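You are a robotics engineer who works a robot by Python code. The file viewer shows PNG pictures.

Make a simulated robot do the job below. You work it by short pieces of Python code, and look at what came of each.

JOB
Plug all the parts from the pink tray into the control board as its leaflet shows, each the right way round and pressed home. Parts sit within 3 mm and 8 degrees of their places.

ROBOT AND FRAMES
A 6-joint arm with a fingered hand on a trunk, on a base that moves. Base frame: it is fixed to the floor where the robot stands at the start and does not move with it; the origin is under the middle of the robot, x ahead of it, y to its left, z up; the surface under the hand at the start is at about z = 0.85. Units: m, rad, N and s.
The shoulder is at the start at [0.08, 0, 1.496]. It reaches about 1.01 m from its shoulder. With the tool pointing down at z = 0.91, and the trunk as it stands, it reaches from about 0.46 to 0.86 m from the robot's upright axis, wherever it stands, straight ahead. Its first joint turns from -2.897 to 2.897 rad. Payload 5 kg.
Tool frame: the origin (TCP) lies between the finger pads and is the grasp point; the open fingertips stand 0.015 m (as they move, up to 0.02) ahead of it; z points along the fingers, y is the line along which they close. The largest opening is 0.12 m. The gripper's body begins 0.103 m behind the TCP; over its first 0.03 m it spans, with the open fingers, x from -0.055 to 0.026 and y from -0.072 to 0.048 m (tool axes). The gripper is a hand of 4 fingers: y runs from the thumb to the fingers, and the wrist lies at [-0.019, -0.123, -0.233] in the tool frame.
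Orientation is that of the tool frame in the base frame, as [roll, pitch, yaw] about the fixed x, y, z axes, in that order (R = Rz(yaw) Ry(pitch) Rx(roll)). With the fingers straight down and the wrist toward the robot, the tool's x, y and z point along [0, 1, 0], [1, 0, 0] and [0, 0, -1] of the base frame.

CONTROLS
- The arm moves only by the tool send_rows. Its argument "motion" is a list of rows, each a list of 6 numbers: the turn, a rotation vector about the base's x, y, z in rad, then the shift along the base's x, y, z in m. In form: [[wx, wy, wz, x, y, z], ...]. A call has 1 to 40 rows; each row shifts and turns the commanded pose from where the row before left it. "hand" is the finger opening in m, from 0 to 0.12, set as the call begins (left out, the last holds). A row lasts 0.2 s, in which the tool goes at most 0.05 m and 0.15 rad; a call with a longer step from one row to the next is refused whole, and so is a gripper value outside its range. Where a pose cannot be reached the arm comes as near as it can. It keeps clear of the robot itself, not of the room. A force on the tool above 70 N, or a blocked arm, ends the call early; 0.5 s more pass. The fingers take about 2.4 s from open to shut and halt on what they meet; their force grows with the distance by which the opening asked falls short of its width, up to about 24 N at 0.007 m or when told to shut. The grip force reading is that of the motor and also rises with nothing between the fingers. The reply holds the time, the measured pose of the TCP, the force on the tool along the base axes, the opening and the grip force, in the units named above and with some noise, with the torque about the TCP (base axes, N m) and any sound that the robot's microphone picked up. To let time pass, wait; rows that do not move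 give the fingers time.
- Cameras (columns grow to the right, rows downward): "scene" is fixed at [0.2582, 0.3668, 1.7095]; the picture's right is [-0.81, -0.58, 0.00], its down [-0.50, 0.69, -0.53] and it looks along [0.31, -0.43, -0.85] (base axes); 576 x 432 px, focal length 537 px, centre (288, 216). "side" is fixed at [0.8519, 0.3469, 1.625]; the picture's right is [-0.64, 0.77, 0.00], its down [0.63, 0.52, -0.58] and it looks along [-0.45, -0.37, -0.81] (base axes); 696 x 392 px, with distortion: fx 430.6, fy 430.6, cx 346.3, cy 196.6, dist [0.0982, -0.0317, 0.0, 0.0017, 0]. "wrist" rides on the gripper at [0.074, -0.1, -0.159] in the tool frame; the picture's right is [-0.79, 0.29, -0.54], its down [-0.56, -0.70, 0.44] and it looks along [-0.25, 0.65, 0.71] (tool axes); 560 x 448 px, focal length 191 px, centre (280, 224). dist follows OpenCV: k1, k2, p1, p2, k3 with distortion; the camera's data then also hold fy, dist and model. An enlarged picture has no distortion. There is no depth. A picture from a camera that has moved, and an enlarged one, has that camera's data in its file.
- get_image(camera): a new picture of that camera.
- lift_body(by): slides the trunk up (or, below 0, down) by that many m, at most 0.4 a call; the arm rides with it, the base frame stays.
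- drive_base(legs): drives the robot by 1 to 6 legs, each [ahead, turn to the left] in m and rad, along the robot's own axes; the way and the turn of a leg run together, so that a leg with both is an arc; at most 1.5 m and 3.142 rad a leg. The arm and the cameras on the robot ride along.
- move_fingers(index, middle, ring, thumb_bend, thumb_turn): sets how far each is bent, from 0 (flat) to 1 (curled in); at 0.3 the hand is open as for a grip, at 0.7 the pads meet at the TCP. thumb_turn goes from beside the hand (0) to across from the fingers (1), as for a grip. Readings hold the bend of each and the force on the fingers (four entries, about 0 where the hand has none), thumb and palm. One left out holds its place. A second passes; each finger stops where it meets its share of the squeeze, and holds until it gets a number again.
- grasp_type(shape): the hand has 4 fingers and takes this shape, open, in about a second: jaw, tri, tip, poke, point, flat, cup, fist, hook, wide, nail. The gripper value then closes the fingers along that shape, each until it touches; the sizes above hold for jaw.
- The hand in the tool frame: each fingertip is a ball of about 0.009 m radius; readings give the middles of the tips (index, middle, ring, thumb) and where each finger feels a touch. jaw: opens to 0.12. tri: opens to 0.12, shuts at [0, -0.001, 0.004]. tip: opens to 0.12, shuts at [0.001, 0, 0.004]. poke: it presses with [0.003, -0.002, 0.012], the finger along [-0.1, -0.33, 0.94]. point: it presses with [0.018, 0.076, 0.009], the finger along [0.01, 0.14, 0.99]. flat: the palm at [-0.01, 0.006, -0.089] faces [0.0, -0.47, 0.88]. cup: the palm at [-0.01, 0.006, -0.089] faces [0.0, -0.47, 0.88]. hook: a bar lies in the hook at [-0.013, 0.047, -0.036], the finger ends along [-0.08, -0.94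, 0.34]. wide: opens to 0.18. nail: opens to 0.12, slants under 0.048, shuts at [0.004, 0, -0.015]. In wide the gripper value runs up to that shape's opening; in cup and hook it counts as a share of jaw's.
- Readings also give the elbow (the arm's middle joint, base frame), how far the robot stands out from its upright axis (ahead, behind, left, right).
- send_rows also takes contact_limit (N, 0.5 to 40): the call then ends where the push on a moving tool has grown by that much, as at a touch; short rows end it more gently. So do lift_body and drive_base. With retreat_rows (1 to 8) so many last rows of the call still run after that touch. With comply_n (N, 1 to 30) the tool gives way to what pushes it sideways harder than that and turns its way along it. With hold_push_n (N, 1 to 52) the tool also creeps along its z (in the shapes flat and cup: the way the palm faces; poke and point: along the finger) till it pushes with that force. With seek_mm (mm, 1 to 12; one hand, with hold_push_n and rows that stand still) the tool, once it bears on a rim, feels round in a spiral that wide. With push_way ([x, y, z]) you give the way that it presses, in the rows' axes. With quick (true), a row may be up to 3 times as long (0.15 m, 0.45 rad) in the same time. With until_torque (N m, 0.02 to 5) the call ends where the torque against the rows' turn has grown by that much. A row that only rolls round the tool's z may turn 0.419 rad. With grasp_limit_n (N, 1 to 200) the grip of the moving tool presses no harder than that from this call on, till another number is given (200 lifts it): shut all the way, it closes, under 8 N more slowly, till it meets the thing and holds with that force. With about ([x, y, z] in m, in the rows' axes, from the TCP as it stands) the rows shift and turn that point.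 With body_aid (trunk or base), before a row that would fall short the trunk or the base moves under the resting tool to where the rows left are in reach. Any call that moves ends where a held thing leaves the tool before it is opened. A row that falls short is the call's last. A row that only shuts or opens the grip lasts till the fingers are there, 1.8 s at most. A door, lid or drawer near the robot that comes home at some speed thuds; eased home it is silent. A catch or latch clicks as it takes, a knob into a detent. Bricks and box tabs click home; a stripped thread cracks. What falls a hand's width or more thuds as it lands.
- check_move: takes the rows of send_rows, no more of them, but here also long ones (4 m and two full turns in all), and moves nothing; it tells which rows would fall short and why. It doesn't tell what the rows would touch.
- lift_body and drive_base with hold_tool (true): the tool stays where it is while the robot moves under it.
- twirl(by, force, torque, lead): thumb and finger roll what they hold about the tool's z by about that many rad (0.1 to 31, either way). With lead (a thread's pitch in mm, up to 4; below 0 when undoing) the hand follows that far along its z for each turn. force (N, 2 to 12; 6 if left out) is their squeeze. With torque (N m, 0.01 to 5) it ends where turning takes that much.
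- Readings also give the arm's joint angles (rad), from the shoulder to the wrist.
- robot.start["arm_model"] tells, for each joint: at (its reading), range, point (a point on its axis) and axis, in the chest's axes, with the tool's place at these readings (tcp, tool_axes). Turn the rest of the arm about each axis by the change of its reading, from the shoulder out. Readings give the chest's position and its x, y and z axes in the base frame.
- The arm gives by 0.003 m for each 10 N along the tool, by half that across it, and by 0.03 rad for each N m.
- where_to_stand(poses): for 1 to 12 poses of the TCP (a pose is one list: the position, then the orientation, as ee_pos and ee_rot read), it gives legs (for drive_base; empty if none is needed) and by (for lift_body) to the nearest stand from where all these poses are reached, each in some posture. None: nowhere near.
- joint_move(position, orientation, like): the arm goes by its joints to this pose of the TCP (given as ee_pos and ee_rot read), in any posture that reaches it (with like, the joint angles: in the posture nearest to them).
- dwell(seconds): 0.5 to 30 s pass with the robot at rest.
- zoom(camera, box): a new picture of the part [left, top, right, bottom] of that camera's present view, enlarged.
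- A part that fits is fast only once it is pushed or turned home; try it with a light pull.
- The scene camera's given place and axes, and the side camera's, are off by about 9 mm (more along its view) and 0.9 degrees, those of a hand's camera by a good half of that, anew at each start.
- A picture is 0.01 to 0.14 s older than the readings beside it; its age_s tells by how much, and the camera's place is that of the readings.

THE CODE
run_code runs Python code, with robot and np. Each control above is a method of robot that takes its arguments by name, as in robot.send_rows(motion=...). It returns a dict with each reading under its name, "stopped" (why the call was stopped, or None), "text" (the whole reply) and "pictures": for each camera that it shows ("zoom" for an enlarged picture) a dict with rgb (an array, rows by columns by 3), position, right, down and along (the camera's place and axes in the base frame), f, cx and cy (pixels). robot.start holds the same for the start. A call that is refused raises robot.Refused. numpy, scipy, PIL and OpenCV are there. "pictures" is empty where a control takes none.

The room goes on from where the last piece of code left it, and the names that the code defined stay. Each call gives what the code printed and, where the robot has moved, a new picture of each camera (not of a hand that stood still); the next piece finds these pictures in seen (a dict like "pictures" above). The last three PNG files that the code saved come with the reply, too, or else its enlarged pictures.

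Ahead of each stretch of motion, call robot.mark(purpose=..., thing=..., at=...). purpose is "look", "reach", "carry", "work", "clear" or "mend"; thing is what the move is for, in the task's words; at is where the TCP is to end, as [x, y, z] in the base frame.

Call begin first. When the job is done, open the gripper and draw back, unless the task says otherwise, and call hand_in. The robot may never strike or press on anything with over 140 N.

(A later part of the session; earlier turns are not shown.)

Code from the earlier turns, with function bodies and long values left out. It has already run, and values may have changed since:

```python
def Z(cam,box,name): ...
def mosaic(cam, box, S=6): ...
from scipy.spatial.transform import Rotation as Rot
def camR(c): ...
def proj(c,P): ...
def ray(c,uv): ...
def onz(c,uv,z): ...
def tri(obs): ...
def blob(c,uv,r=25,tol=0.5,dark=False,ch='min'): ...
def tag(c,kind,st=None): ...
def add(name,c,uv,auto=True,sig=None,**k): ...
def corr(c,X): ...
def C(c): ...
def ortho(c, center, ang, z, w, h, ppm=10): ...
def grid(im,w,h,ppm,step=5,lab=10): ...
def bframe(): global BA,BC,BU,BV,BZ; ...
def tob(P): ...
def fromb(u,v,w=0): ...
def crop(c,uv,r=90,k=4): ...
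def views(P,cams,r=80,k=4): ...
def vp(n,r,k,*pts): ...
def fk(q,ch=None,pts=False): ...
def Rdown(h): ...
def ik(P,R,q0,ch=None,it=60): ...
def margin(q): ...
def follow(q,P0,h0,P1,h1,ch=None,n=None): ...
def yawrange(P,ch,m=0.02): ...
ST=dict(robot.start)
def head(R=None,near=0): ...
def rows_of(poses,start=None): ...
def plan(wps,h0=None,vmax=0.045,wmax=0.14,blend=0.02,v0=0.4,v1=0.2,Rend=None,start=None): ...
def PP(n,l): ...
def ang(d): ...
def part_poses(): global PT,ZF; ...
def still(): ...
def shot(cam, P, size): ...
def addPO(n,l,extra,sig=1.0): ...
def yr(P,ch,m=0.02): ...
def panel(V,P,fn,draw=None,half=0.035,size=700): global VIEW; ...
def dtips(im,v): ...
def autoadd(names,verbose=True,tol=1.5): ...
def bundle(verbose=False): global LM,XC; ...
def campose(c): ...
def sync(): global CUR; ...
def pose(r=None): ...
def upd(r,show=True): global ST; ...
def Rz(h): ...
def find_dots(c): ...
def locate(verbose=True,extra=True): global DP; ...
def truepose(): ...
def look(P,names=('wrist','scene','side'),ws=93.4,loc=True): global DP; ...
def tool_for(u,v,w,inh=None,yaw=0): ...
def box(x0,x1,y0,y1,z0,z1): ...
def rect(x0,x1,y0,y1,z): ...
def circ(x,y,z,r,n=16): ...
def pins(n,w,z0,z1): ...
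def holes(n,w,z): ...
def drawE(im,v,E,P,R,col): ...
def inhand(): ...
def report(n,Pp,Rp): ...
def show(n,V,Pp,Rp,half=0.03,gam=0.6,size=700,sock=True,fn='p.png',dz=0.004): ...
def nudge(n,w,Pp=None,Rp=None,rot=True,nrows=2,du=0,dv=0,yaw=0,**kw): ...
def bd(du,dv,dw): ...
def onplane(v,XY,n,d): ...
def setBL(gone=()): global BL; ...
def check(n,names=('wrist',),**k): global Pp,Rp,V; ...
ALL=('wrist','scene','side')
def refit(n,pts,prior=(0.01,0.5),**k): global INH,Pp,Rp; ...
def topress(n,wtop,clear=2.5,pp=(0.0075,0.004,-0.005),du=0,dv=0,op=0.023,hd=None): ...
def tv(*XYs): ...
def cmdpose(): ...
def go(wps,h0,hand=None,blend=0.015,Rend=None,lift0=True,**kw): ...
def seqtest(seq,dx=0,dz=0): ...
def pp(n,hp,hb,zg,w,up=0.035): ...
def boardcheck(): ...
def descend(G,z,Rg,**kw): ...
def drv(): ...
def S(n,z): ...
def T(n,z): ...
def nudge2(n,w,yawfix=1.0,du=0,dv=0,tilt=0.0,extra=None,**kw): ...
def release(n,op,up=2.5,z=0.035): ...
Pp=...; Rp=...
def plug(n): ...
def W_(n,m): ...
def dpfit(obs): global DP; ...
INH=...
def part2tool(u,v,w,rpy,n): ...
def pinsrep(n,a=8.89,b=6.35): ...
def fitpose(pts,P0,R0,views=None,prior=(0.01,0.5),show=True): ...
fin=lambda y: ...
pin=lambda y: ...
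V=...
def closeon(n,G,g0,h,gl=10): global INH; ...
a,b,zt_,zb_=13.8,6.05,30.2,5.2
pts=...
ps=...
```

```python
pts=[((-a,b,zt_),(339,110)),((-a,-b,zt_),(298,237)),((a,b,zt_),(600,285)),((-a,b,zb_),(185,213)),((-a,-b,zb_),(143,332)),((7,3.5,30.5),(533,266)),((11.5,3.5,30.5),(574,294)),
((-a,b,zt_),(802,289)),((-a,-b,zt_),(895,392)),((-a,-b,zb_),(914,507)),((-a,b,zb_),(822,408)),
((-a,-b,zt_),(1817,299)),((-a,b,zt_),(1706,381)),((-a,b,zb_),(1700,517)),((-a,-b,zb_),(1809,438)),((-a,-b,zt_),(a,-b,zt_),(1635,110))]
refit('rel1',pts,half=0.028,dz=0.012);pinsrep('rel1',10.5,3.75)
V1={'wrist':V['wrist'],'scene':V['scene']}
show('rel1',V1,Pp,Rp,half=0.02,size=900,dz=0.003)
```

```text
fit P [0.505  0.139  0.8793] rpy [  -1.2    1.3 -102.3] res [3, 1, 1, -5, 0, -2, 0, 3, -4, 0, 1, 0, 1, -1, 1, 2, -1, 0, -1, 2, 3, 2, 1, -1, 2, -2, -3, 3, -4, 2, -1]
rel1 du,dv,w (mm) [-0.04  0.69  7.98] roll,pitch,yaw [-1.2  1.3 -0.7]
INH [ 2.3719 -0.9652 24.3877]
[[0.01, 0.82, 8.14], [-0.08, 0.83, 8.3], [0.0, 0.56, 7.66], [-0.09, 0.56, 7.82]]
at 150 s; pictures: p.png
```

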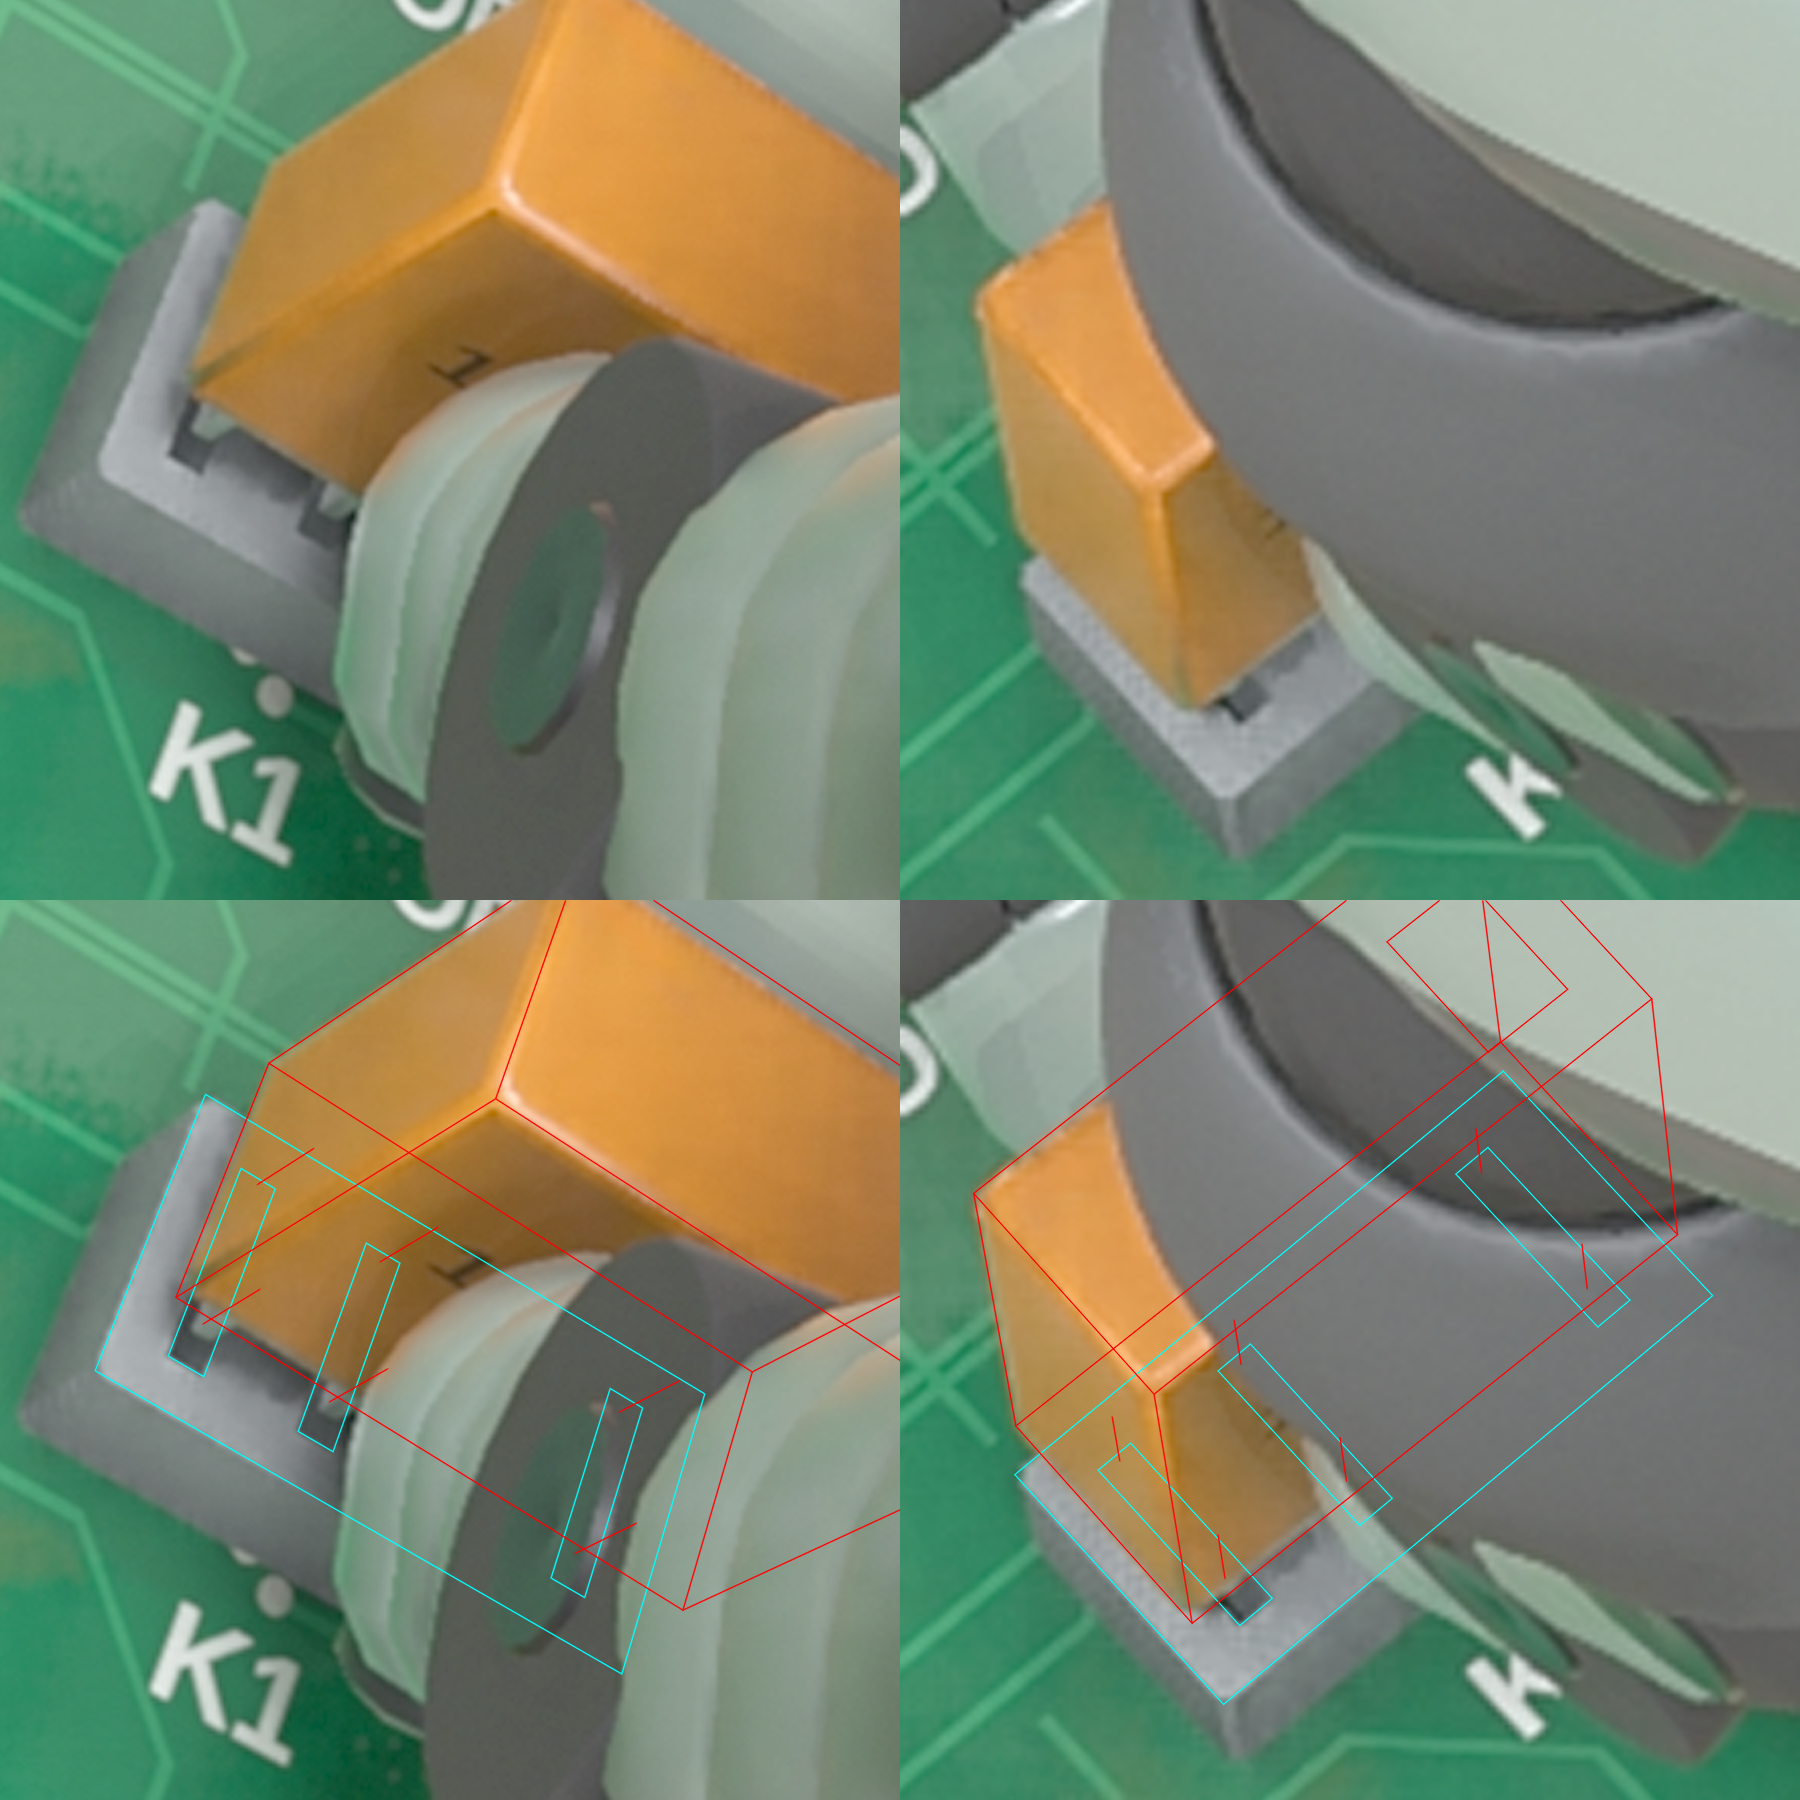

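```python
upd(robot.send_rows(motion=[bd(-0.1,-0.75,0.2),bd(0,0,-0.8),bd(0,0,-1.5)],contact_limit=3.5))
print(ST['fingertips'])
check('rel1',ALL,half=0.028,dz=0.012)
```

```text
t 151.7 P [0.5029 0.1378 0.9039] ee-P [-0.9 -0.4  0.5] head -12.84 tilt [ 2.19 -0.35] F [-0.2, 0.7, 0.2] M [-0.02, -0.03, -0.04] open 0.0094 grip 12.1 ff [11.1, 0.1, 0.1, 0.1, 10.8, 0.0] stopped stopped in row 3: the force on the tool changed by as much as was asked; the commanded pose now lies on the row's line, as far along as the tool got ['touch: [[0.0014, 0.0055, 0.005], -, -, [0.001, -0.0067, 0.0023]]', "stopped in row 3: the force on the tool changed by as much as was asked; the commanded pose now lies on the row's line, as far along as the tool got"]
[[0.0027, 0.0117, 0.0041], [-0.0107, -0.0016, -0.0687], [-0.0324, -0.0048, -0.0786], [0.0008, -0.0136, 0.0029]]
locate n 25 median px 0.19 bad 1 dpose [-2.8  1.7  1.5  0.9 -0.5 -0.4]
rel1 du,dv,w (mm) [-0.54 -0.13  7.83] roll,pitch,yaw [-1.1  1.3 -0.8]
at 152 s; pictures: scene, wrist, side, p.png
```

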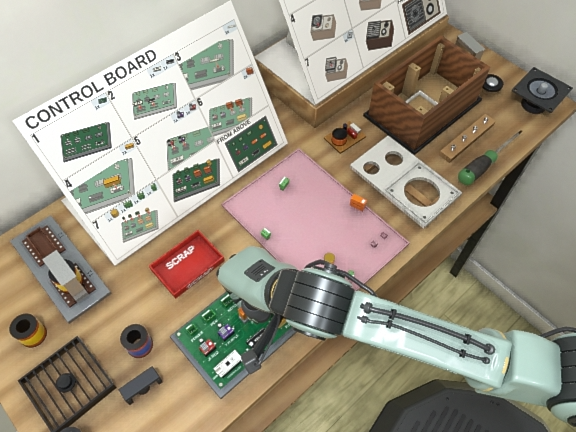

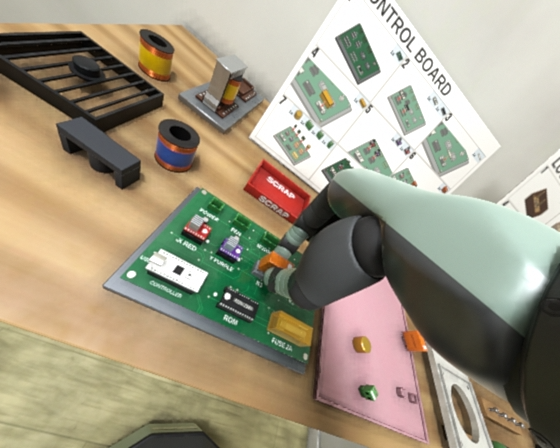

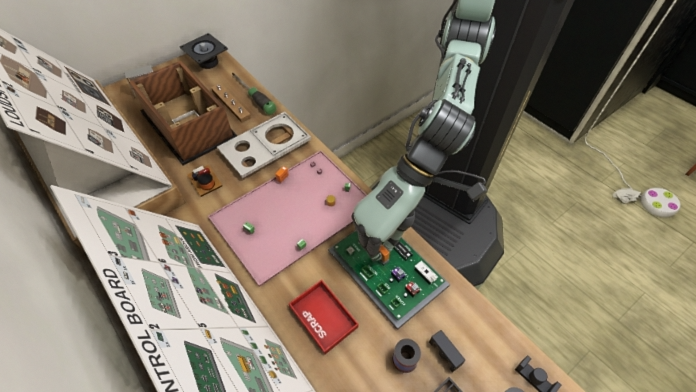

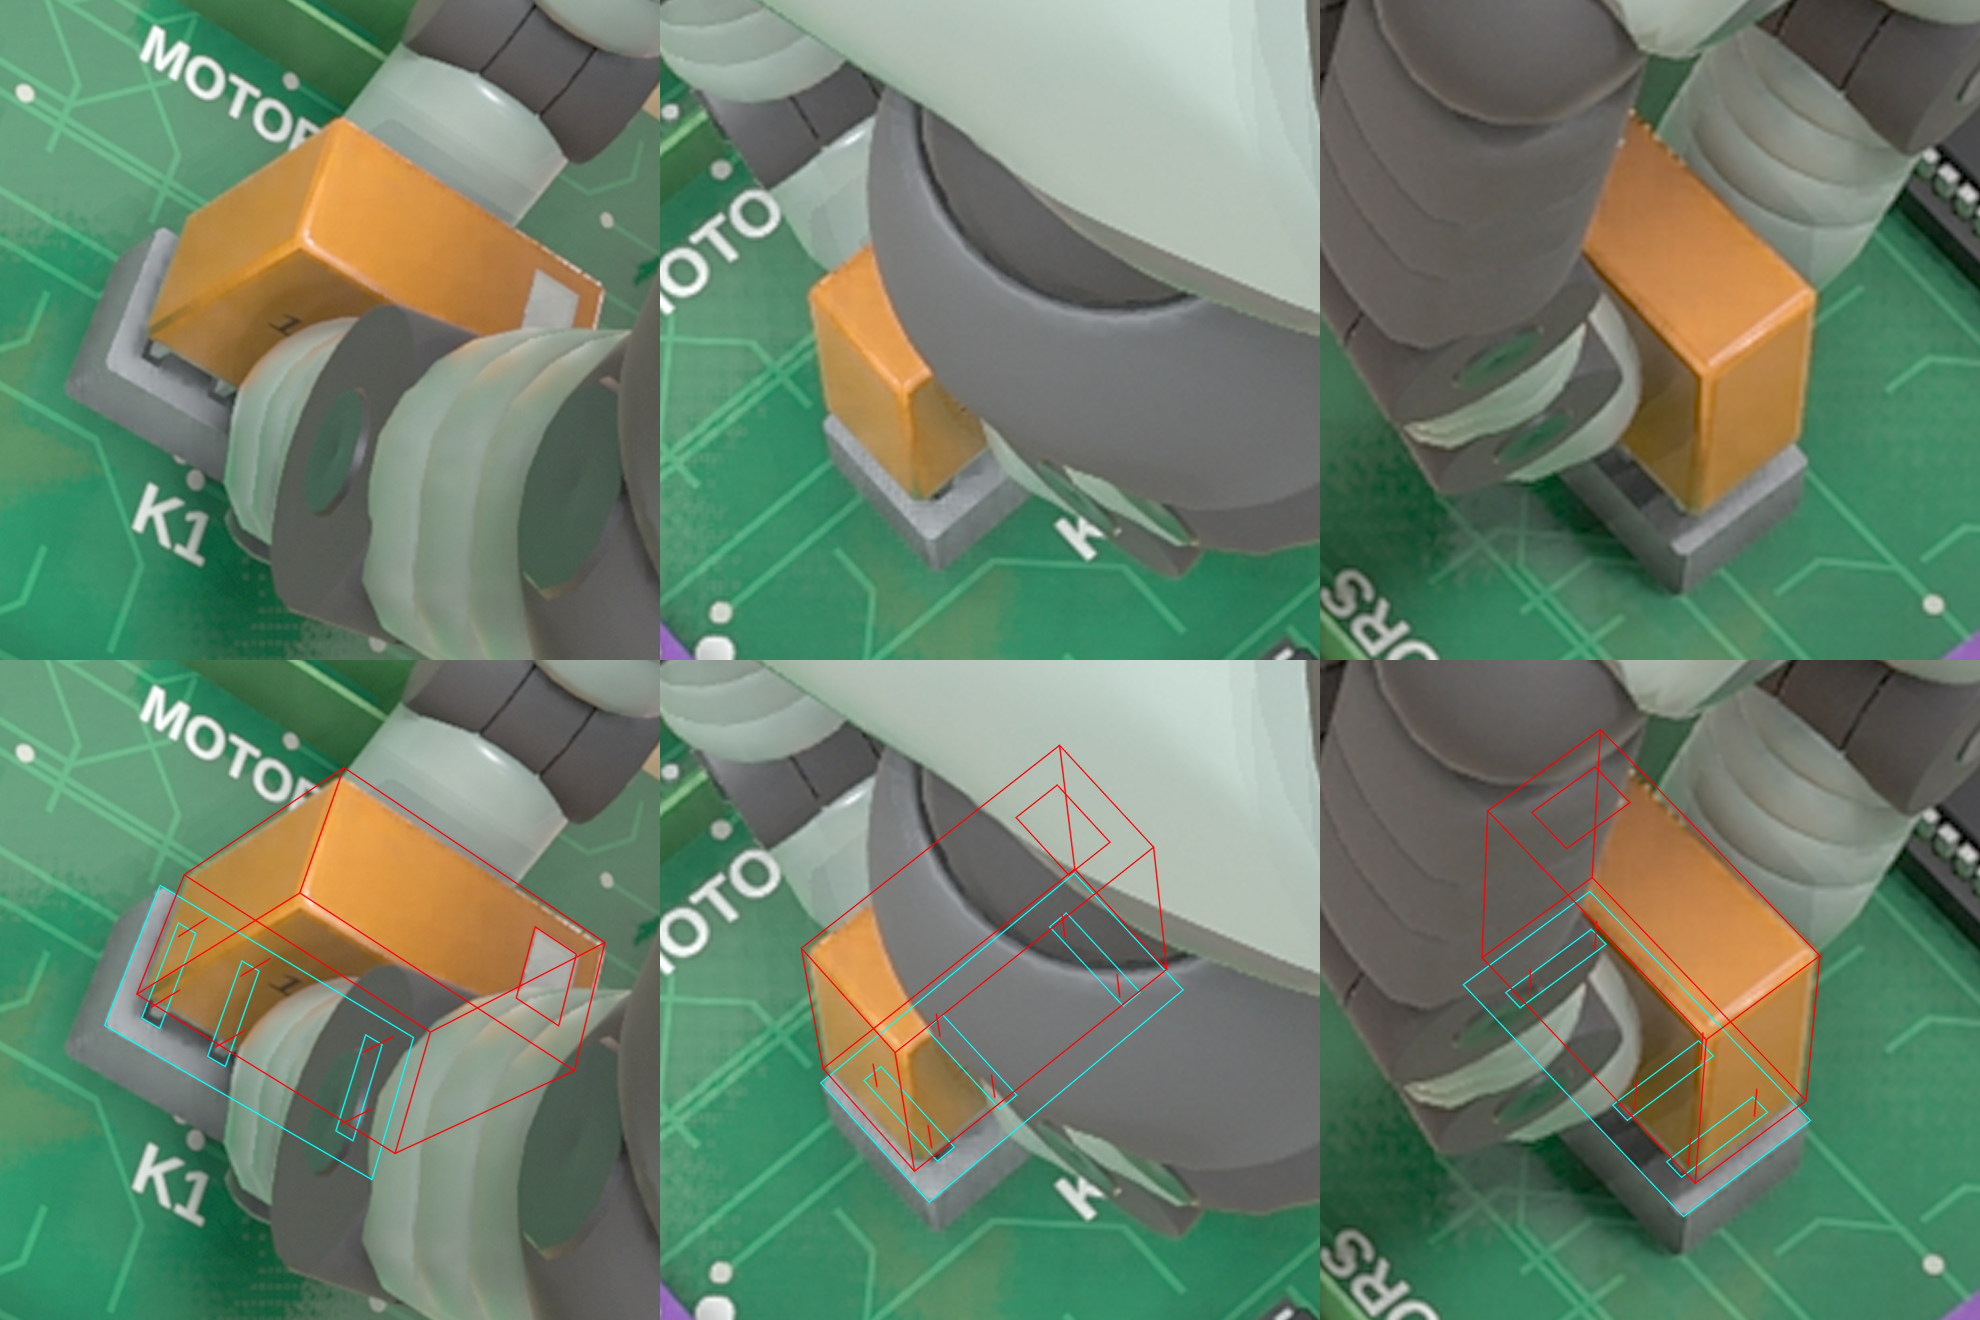

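```python
pts=[((-a,b,zt_),(342,117)),((-a,-b,zt_),(301,246)),((a,b,zt_),(604,287)),((-a,b,zb_),(188,218)),((-a,-b,zb_),(148,338)),((7,3.5,30.5),(537,268)),((11.5,3.5,30.5),(579,295)),
((-a,b,zt_),(808,293)),((-a,-b,zt_),(904,394)),((-a,-b,zb_),(920,502)),((-a,b,zb_),(826,405)),
((-a,-b,zt_),(1816,293)),((-a,b,zt_),(1706,376)),((-a,b,zb_),(1696,514)),((-a,-b,zb_),(1801,434)),((-a,-b,zt_),(a,-b,zt_),(1633,112))]
refit('rel1',pts,half=0.028,dz=0.012);pinsrep('rel1',10.5,3.75)
V1={'wrist':V['wrist']}
show('rel1',V1,Pp,Rp,half=0.018,size=900,dz=0.002)
```

```text
fit P [0.5045 0.1391 0.879 ] rpy [  -0.1    1.  -101. ] res [1, 1, 1, -4, -1, -4, 1, 2, -4, -1, 0, 0, 0, -1, 2, -1, 0, -2, 1, 3, 3, 1, 1, -1, 3, -2, -3, 3, -3, 2, -2]
rel1 du,dv,w (mm) [-0.06  0.25  7.67] roll,pitch,yaw [-0.1  1.   0.6]
INH [ 1.8995 -0.5827 24.5613]
[[-0.09, 0.14, 7.85], [-0.02, 0.14, 7.86], [-0.09, 0.35, 7.48], [-0.02, 0.35, 7.5]]
at 152 s; pictures: p.png
```

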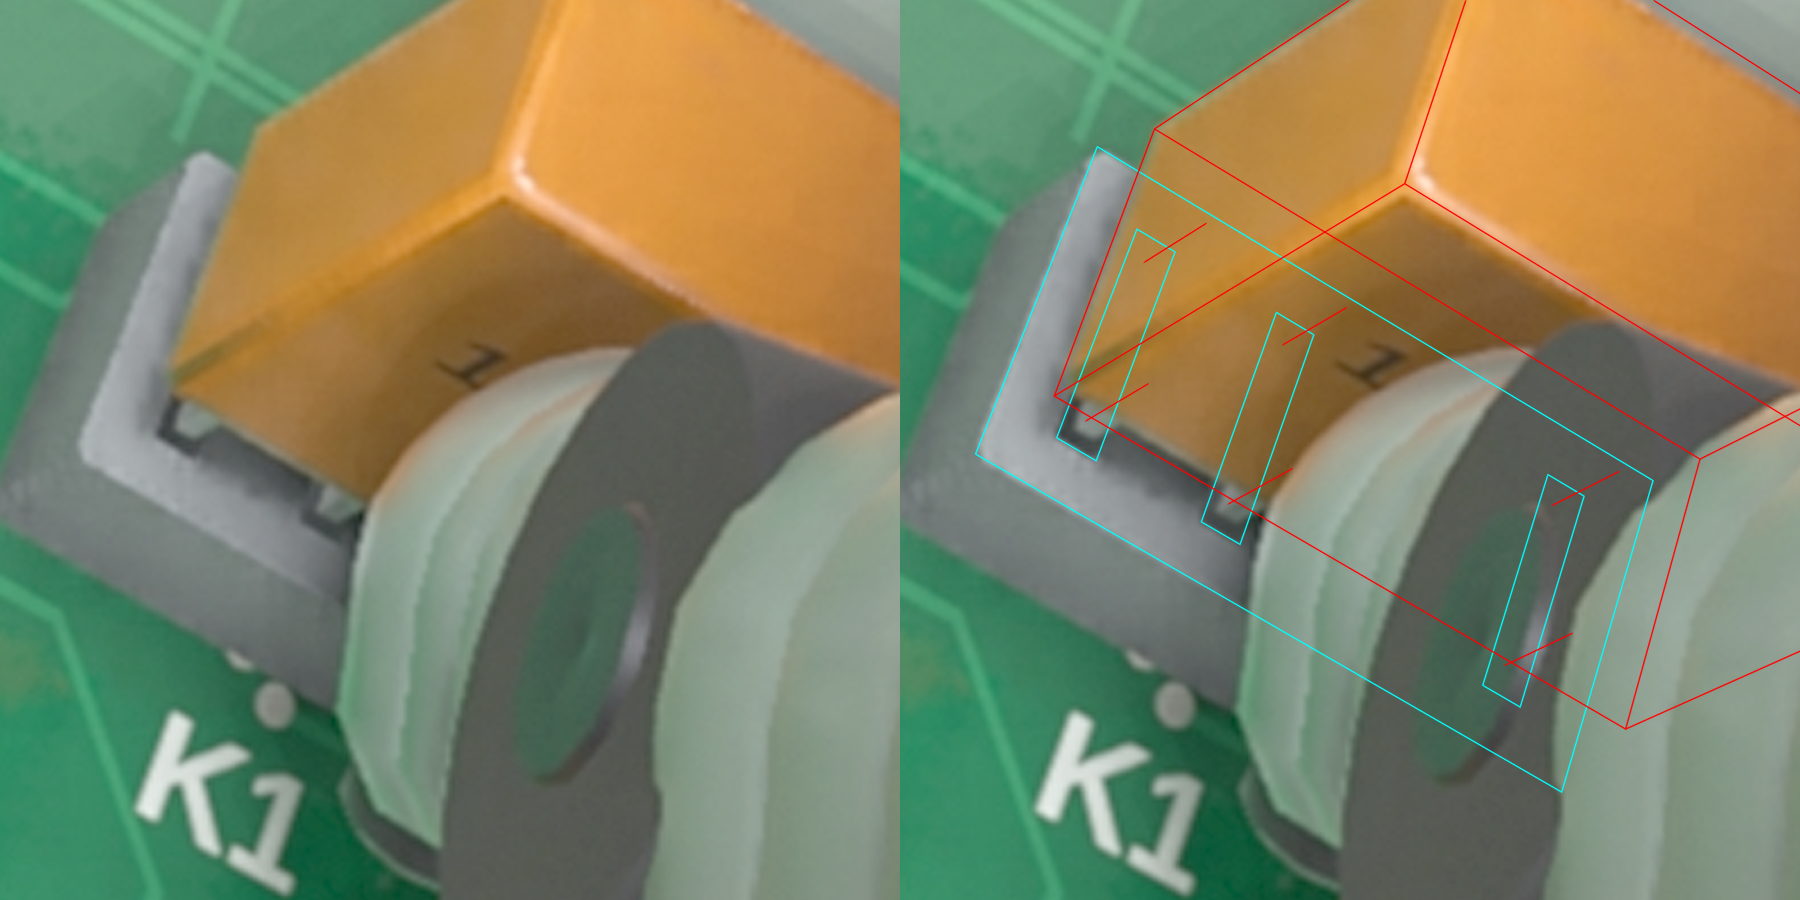

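```python
upd(robot.send_rows(motion=[bd(0,-0.3,-0.6),bd(0,0,-2),bd(0,0,-2),bd(0,0,-2),bd(0,0,-1.5),bd(0,0,-1.2)],contact_limit=16))
print(ST['fingertips'])
check('rel1',ALL,half=0.028,dz=0.014)
```

```text
t 153.1 P [0.5022 0.138  0.8997] ee-P [1.6 1.1 1.5] head -12.79 tilt [ 2.46 -0.26] F [0.0, -0.2, 12.0] M [0.05, -0.01, -0.01] open 0.0095 grip 12.0 ff [12.3, 0.1, 0.1, 0.0, 12.6, 0.1] stopped None ['touch: [[0.002, 0.0059, 0.0039], -, -, [0.0013, -0.0074, 0.003]]']
[[0.0027, 0.0117, 0.0041], [-0.0107, -0.0016, -0.0687], [-0.0324, -0.0048, -0.0786], [-0.0001, -0.0139, 0.0029]]
locate n 25 median px 0.21 bad 1 dpose [-2.3  1.   0.6  1.5 -0.4  0.6]
rel1 du,dv,w (mm) [-0.42  0.27  4.36] roll,pitch,yaw [0.2 1.2 0.6]
at 153 s; pictures: scene, wrist, side, p.png
```

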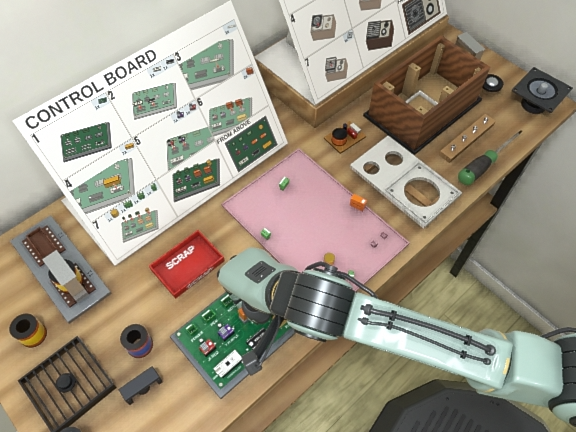

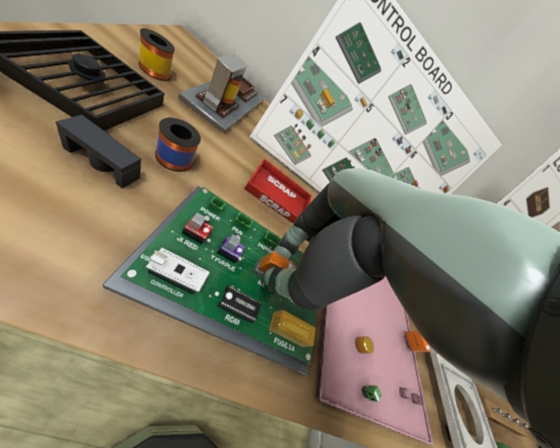

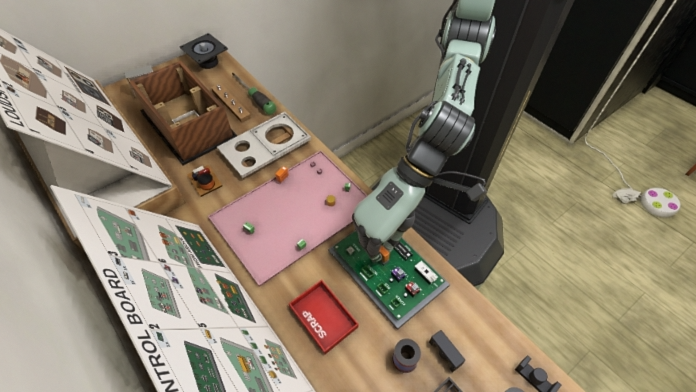

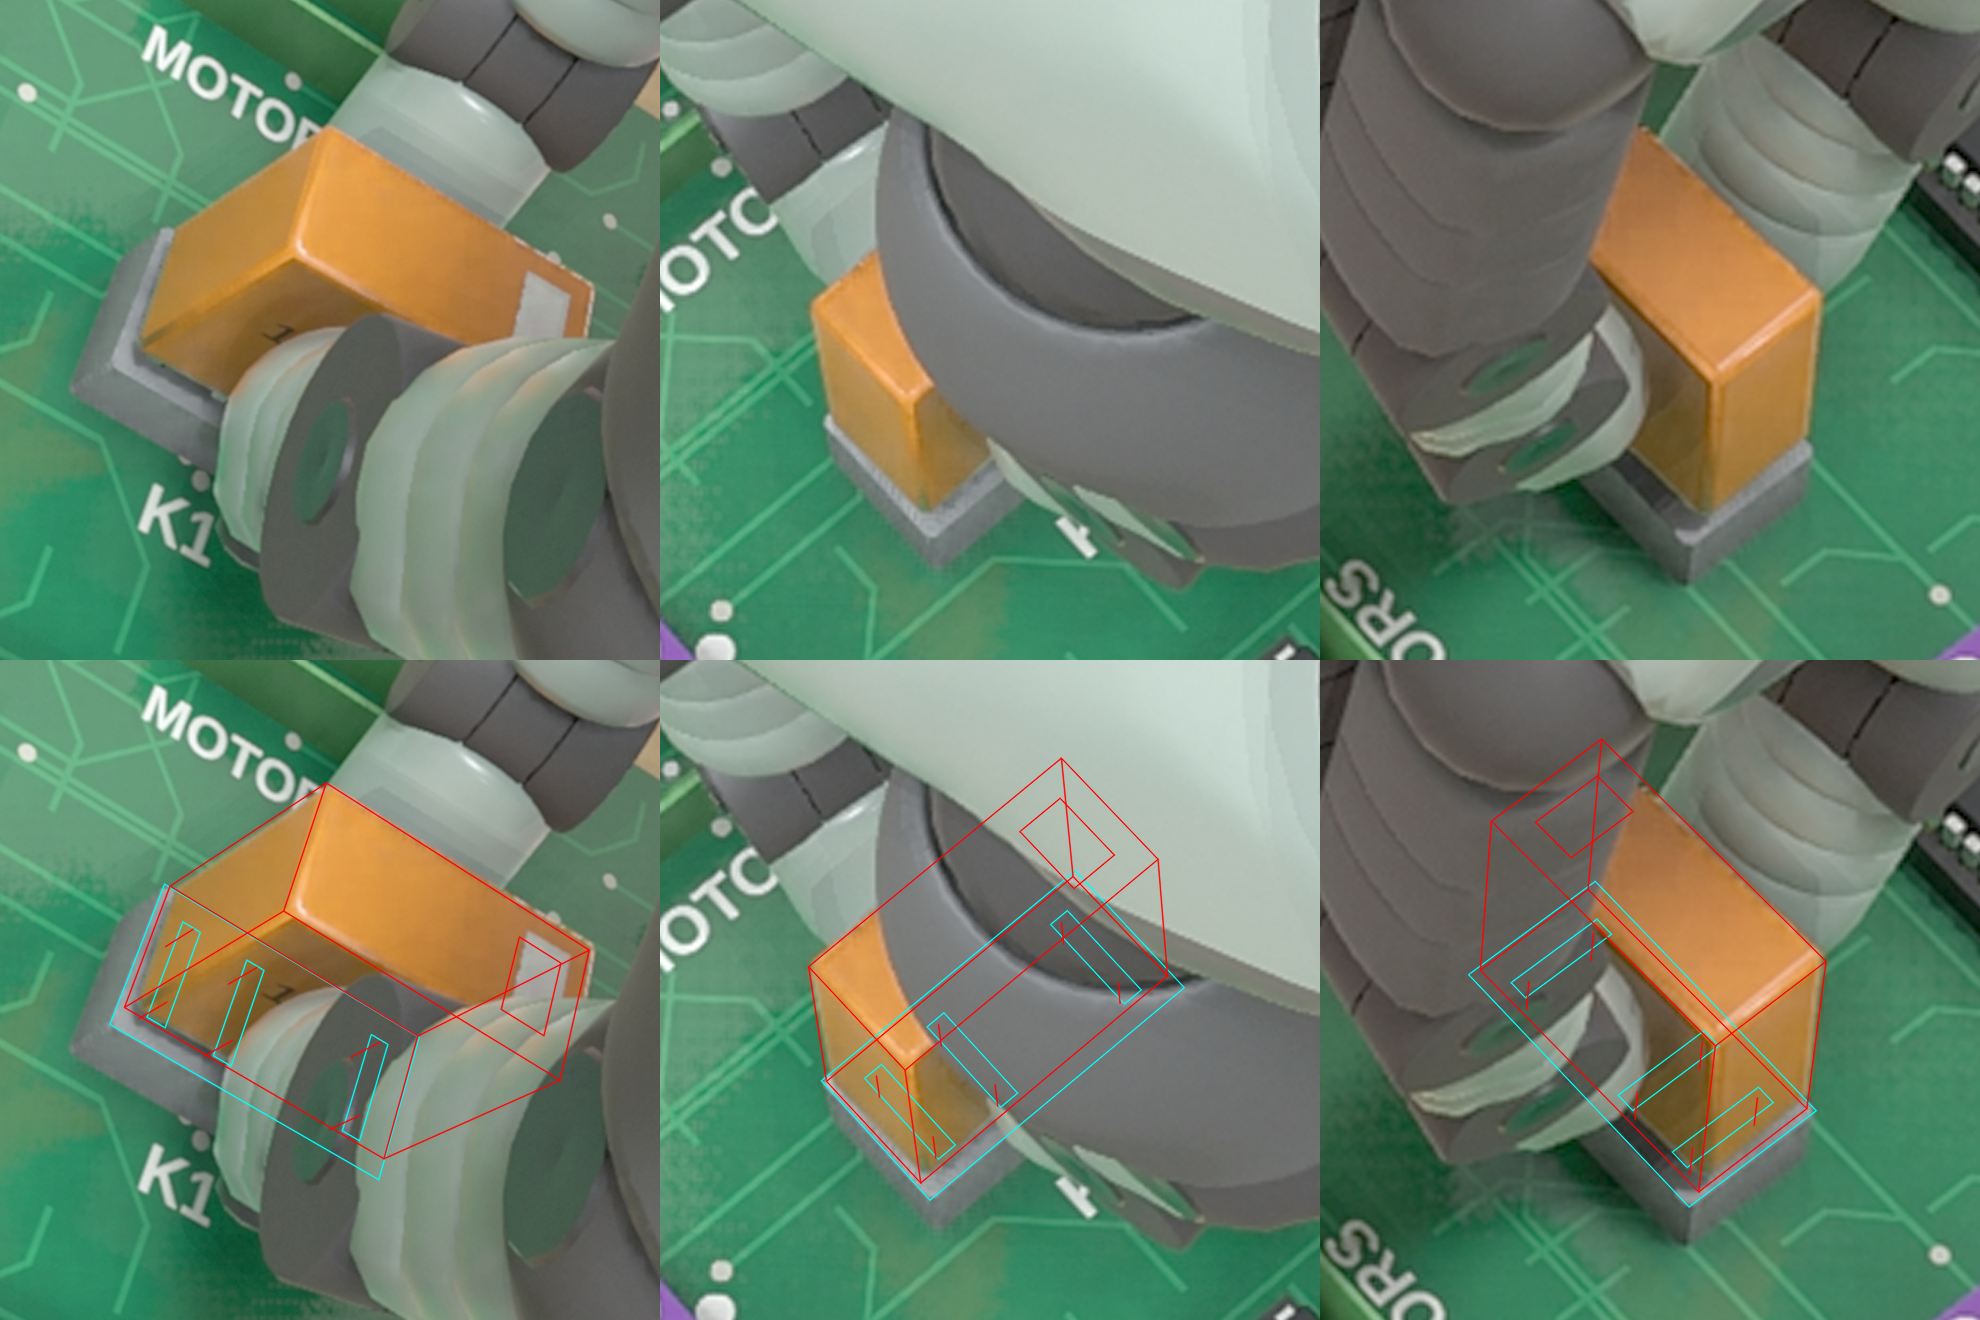

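```python
upd(robot.send_rows(motion=[bd(0,0,-1.2),bd(0,0,-1.5),bd(0,0,-1.5),bd(0,0,-1.2)],contact_limit=14,grasp_limit_n=18))
print(ST['fingertips'])
check('rel1',ALL,half=0.028,dz=0.014)
```

```text
t 154.2 P [0.5047 0.1383 0.8978] ee-P [-1.6  0.2 -0.2] head -12.68 tilt [ 2.61 -0.27] F [-1.8, 0.8, 16.6] M [0.03, 0.03, -0.05] open 0.0086 grip 18.3 ff [19.1, 0.1, 0.1, 0.1, 20.6, 0.0] stopped None ['touch: [[0.0017, 0.0053, 0.004], -, -, [0.0011, -0.0072, 0.0023]]', 'heard: snap']
[[0.0015, 0.0109, 0.0047], [-0.0111, -0.0042, -0.0687], [-0.0324, -0.0048, -0.0786], [-0.0001, -0.0139, 0.0029]]
locate n 26 median px 0.21 bad 0 dpose [-1.5  0.1 -1.7 -0.6 -0.4 -0.6]
rel1 du,dv,w (mm) [-0.83  0.64  1.37] roll,pitch,yaw [0.3 1.2 0.6]
at 154 s; pictures: scene, wrist, side, p.png
```

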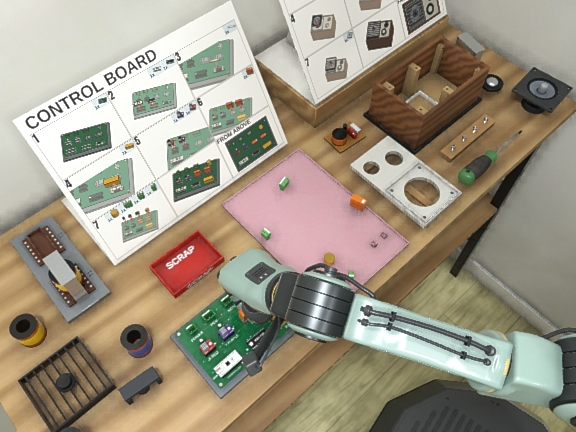

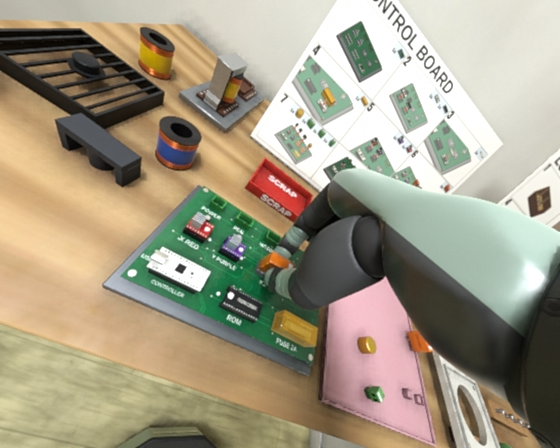

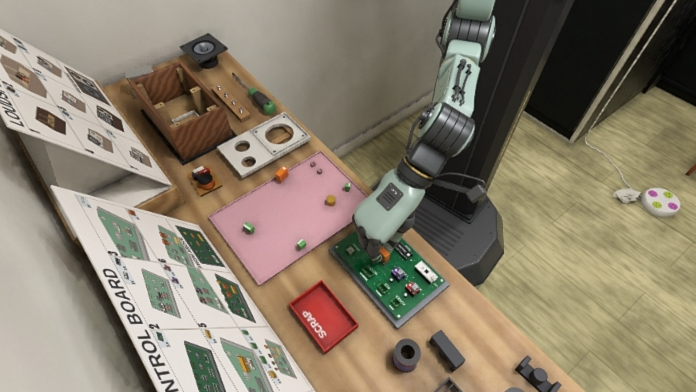

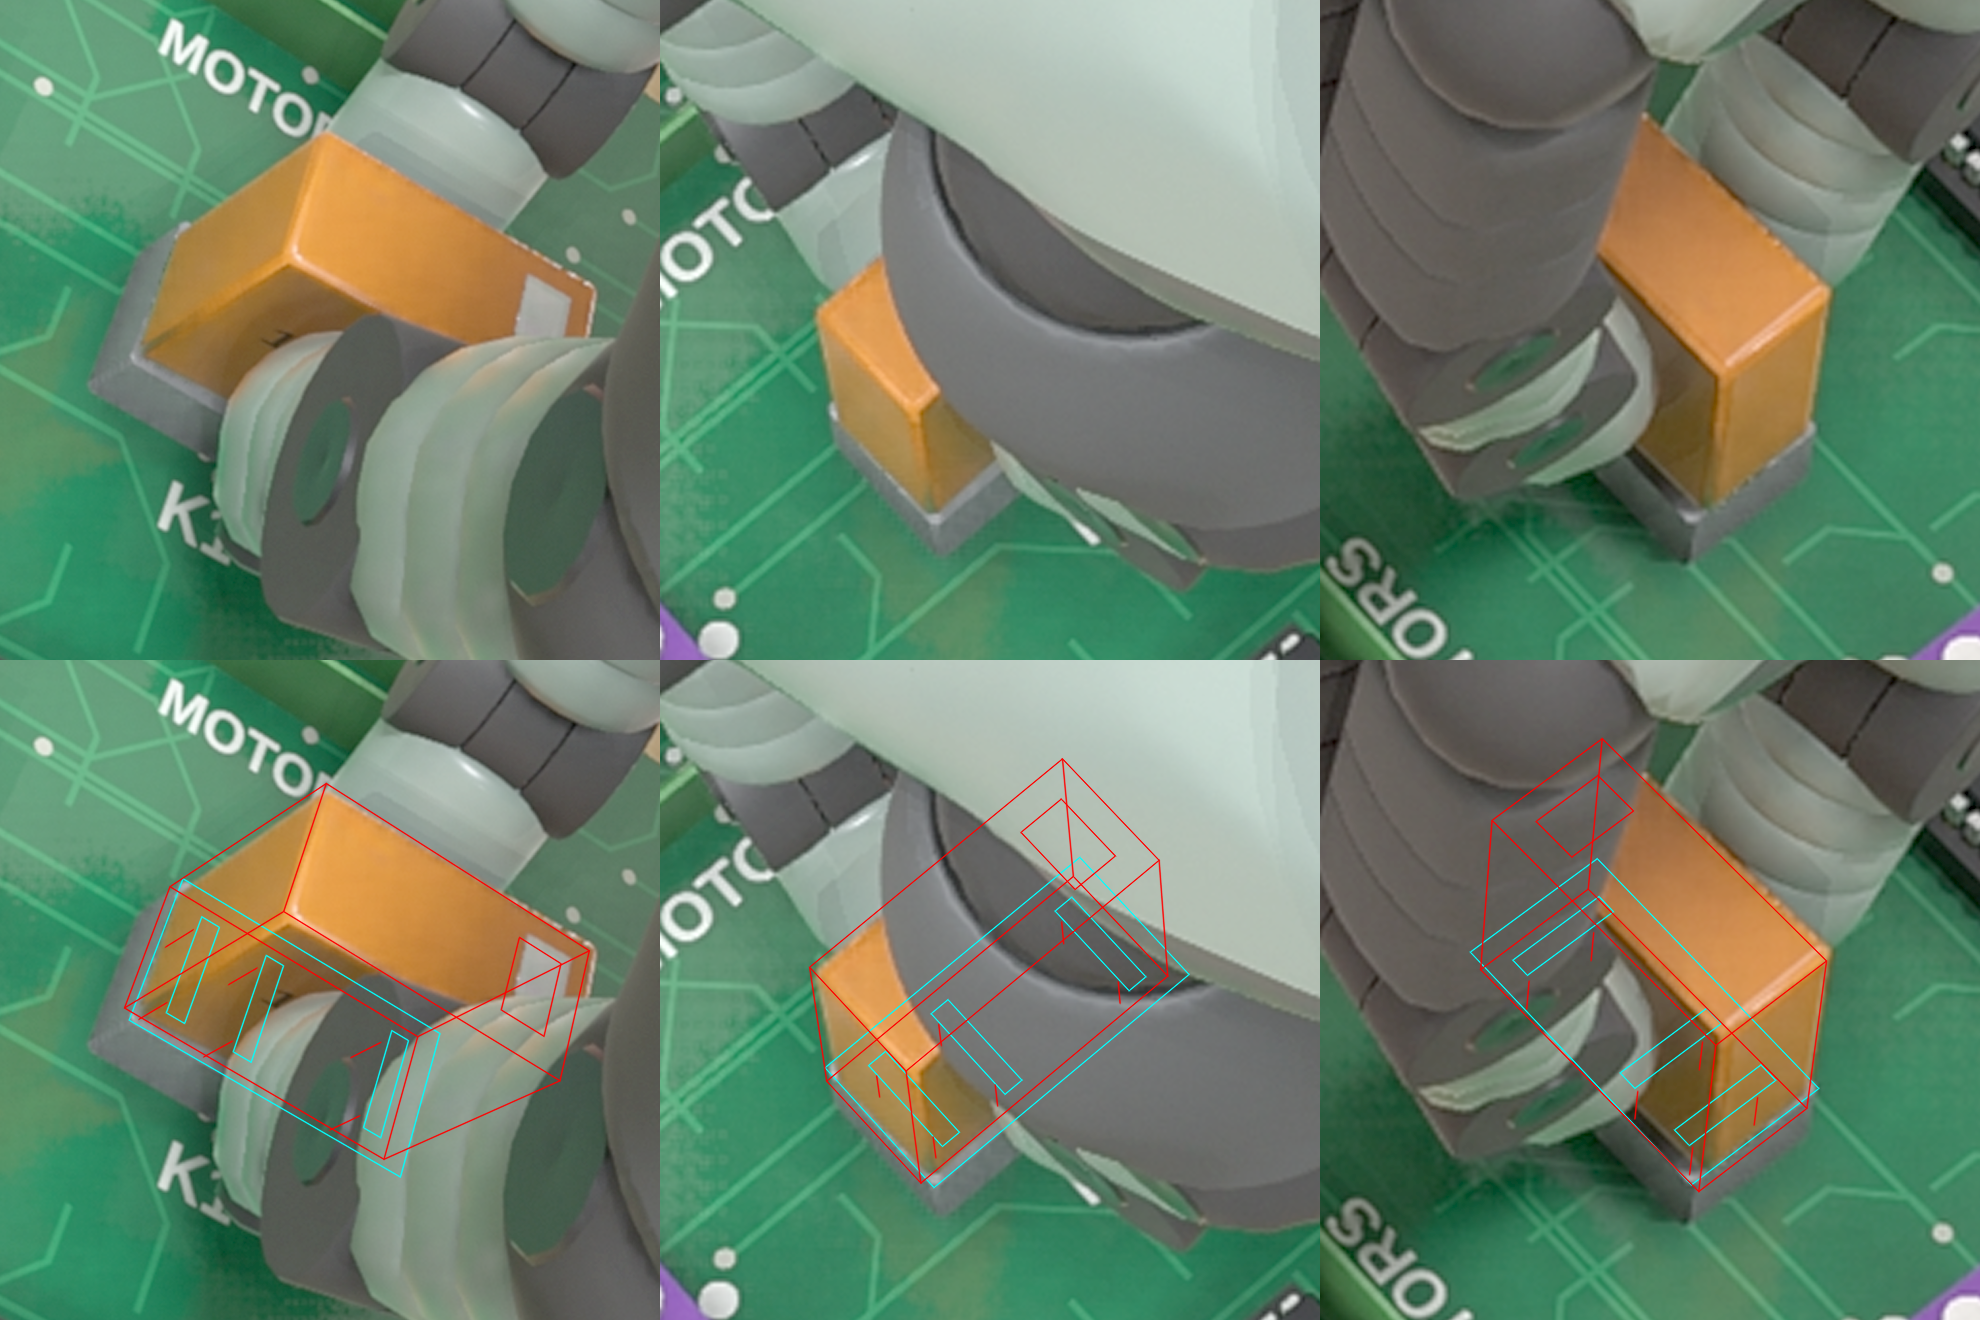

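```python
g,h=PT['rel2'];g0=np.r_[g[:2],ZF]
hg=h+90-3.7;Rg=Rdown(hg)
G=g0-Rg@np.array([0.001,-0.0006,0]);G[2]=0.8782
print(G,hg)
Pt,Rt=truepose()
wps=[(np.r_[Pt[:2],0.945],-14),(G+[0,0.01,0.055],hg+5),(G+[0,0,0.028],hg)]
t=robot.check_move(motion=rows_of(plan(wps,h0=-15,blend=0.02)))['text'].split('\n')[0];print(t)
if 'every row' in t:
    release('rel1',0.021,up=5)
    DP=np.zeros(6)
    robot.mark(purpose='reach',thing='relay K2',at=G.tolist())
    go(wps,-15,blend=0.02)
    V=look(g0+[0,0,0.018],ALL);Pt,Rt=truepose();print(Pt-G);show('rel2',V,g0,Rz(h),half=0.035,size=660,sock=False,dz=0.025)
```

```text
[ 0.4759 -0.1611  0.8782] -89.10461330423145
every row is in reach
t 155.3 P [0.5027 0.1369 0.8929] ee-P [-0.5  0.2  1.1] head -12.69 tilt [ 2.1  -0.57] F [0.8, 0.4, 0.5] M [0.03, -0.02, -0.01] open 0.0195 grip 0.1 ff [0.0, 0.1, 0.0, 0.0, 0.1, 0.1] stopped None []
13 rows every row is in reach
t 158.4 P [ 0.4756 -0.1597  0.907 ] ee-P [-0.1 -1.8 -0.6] head -88.82 tilt [0.06 0.35] F [0.1, 0.2, -0.2] M [0.01, -0.02, -0.04] open 0.0235 grip 0.1 ff [0.1, 0.0, 0.0, 0.1, 0.1, 0.1] stopped None []
locate: too few 1
[-0.0003  0.0013  0.0288]
at 158 s; pictures: scene, wrist, side, p.png
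```

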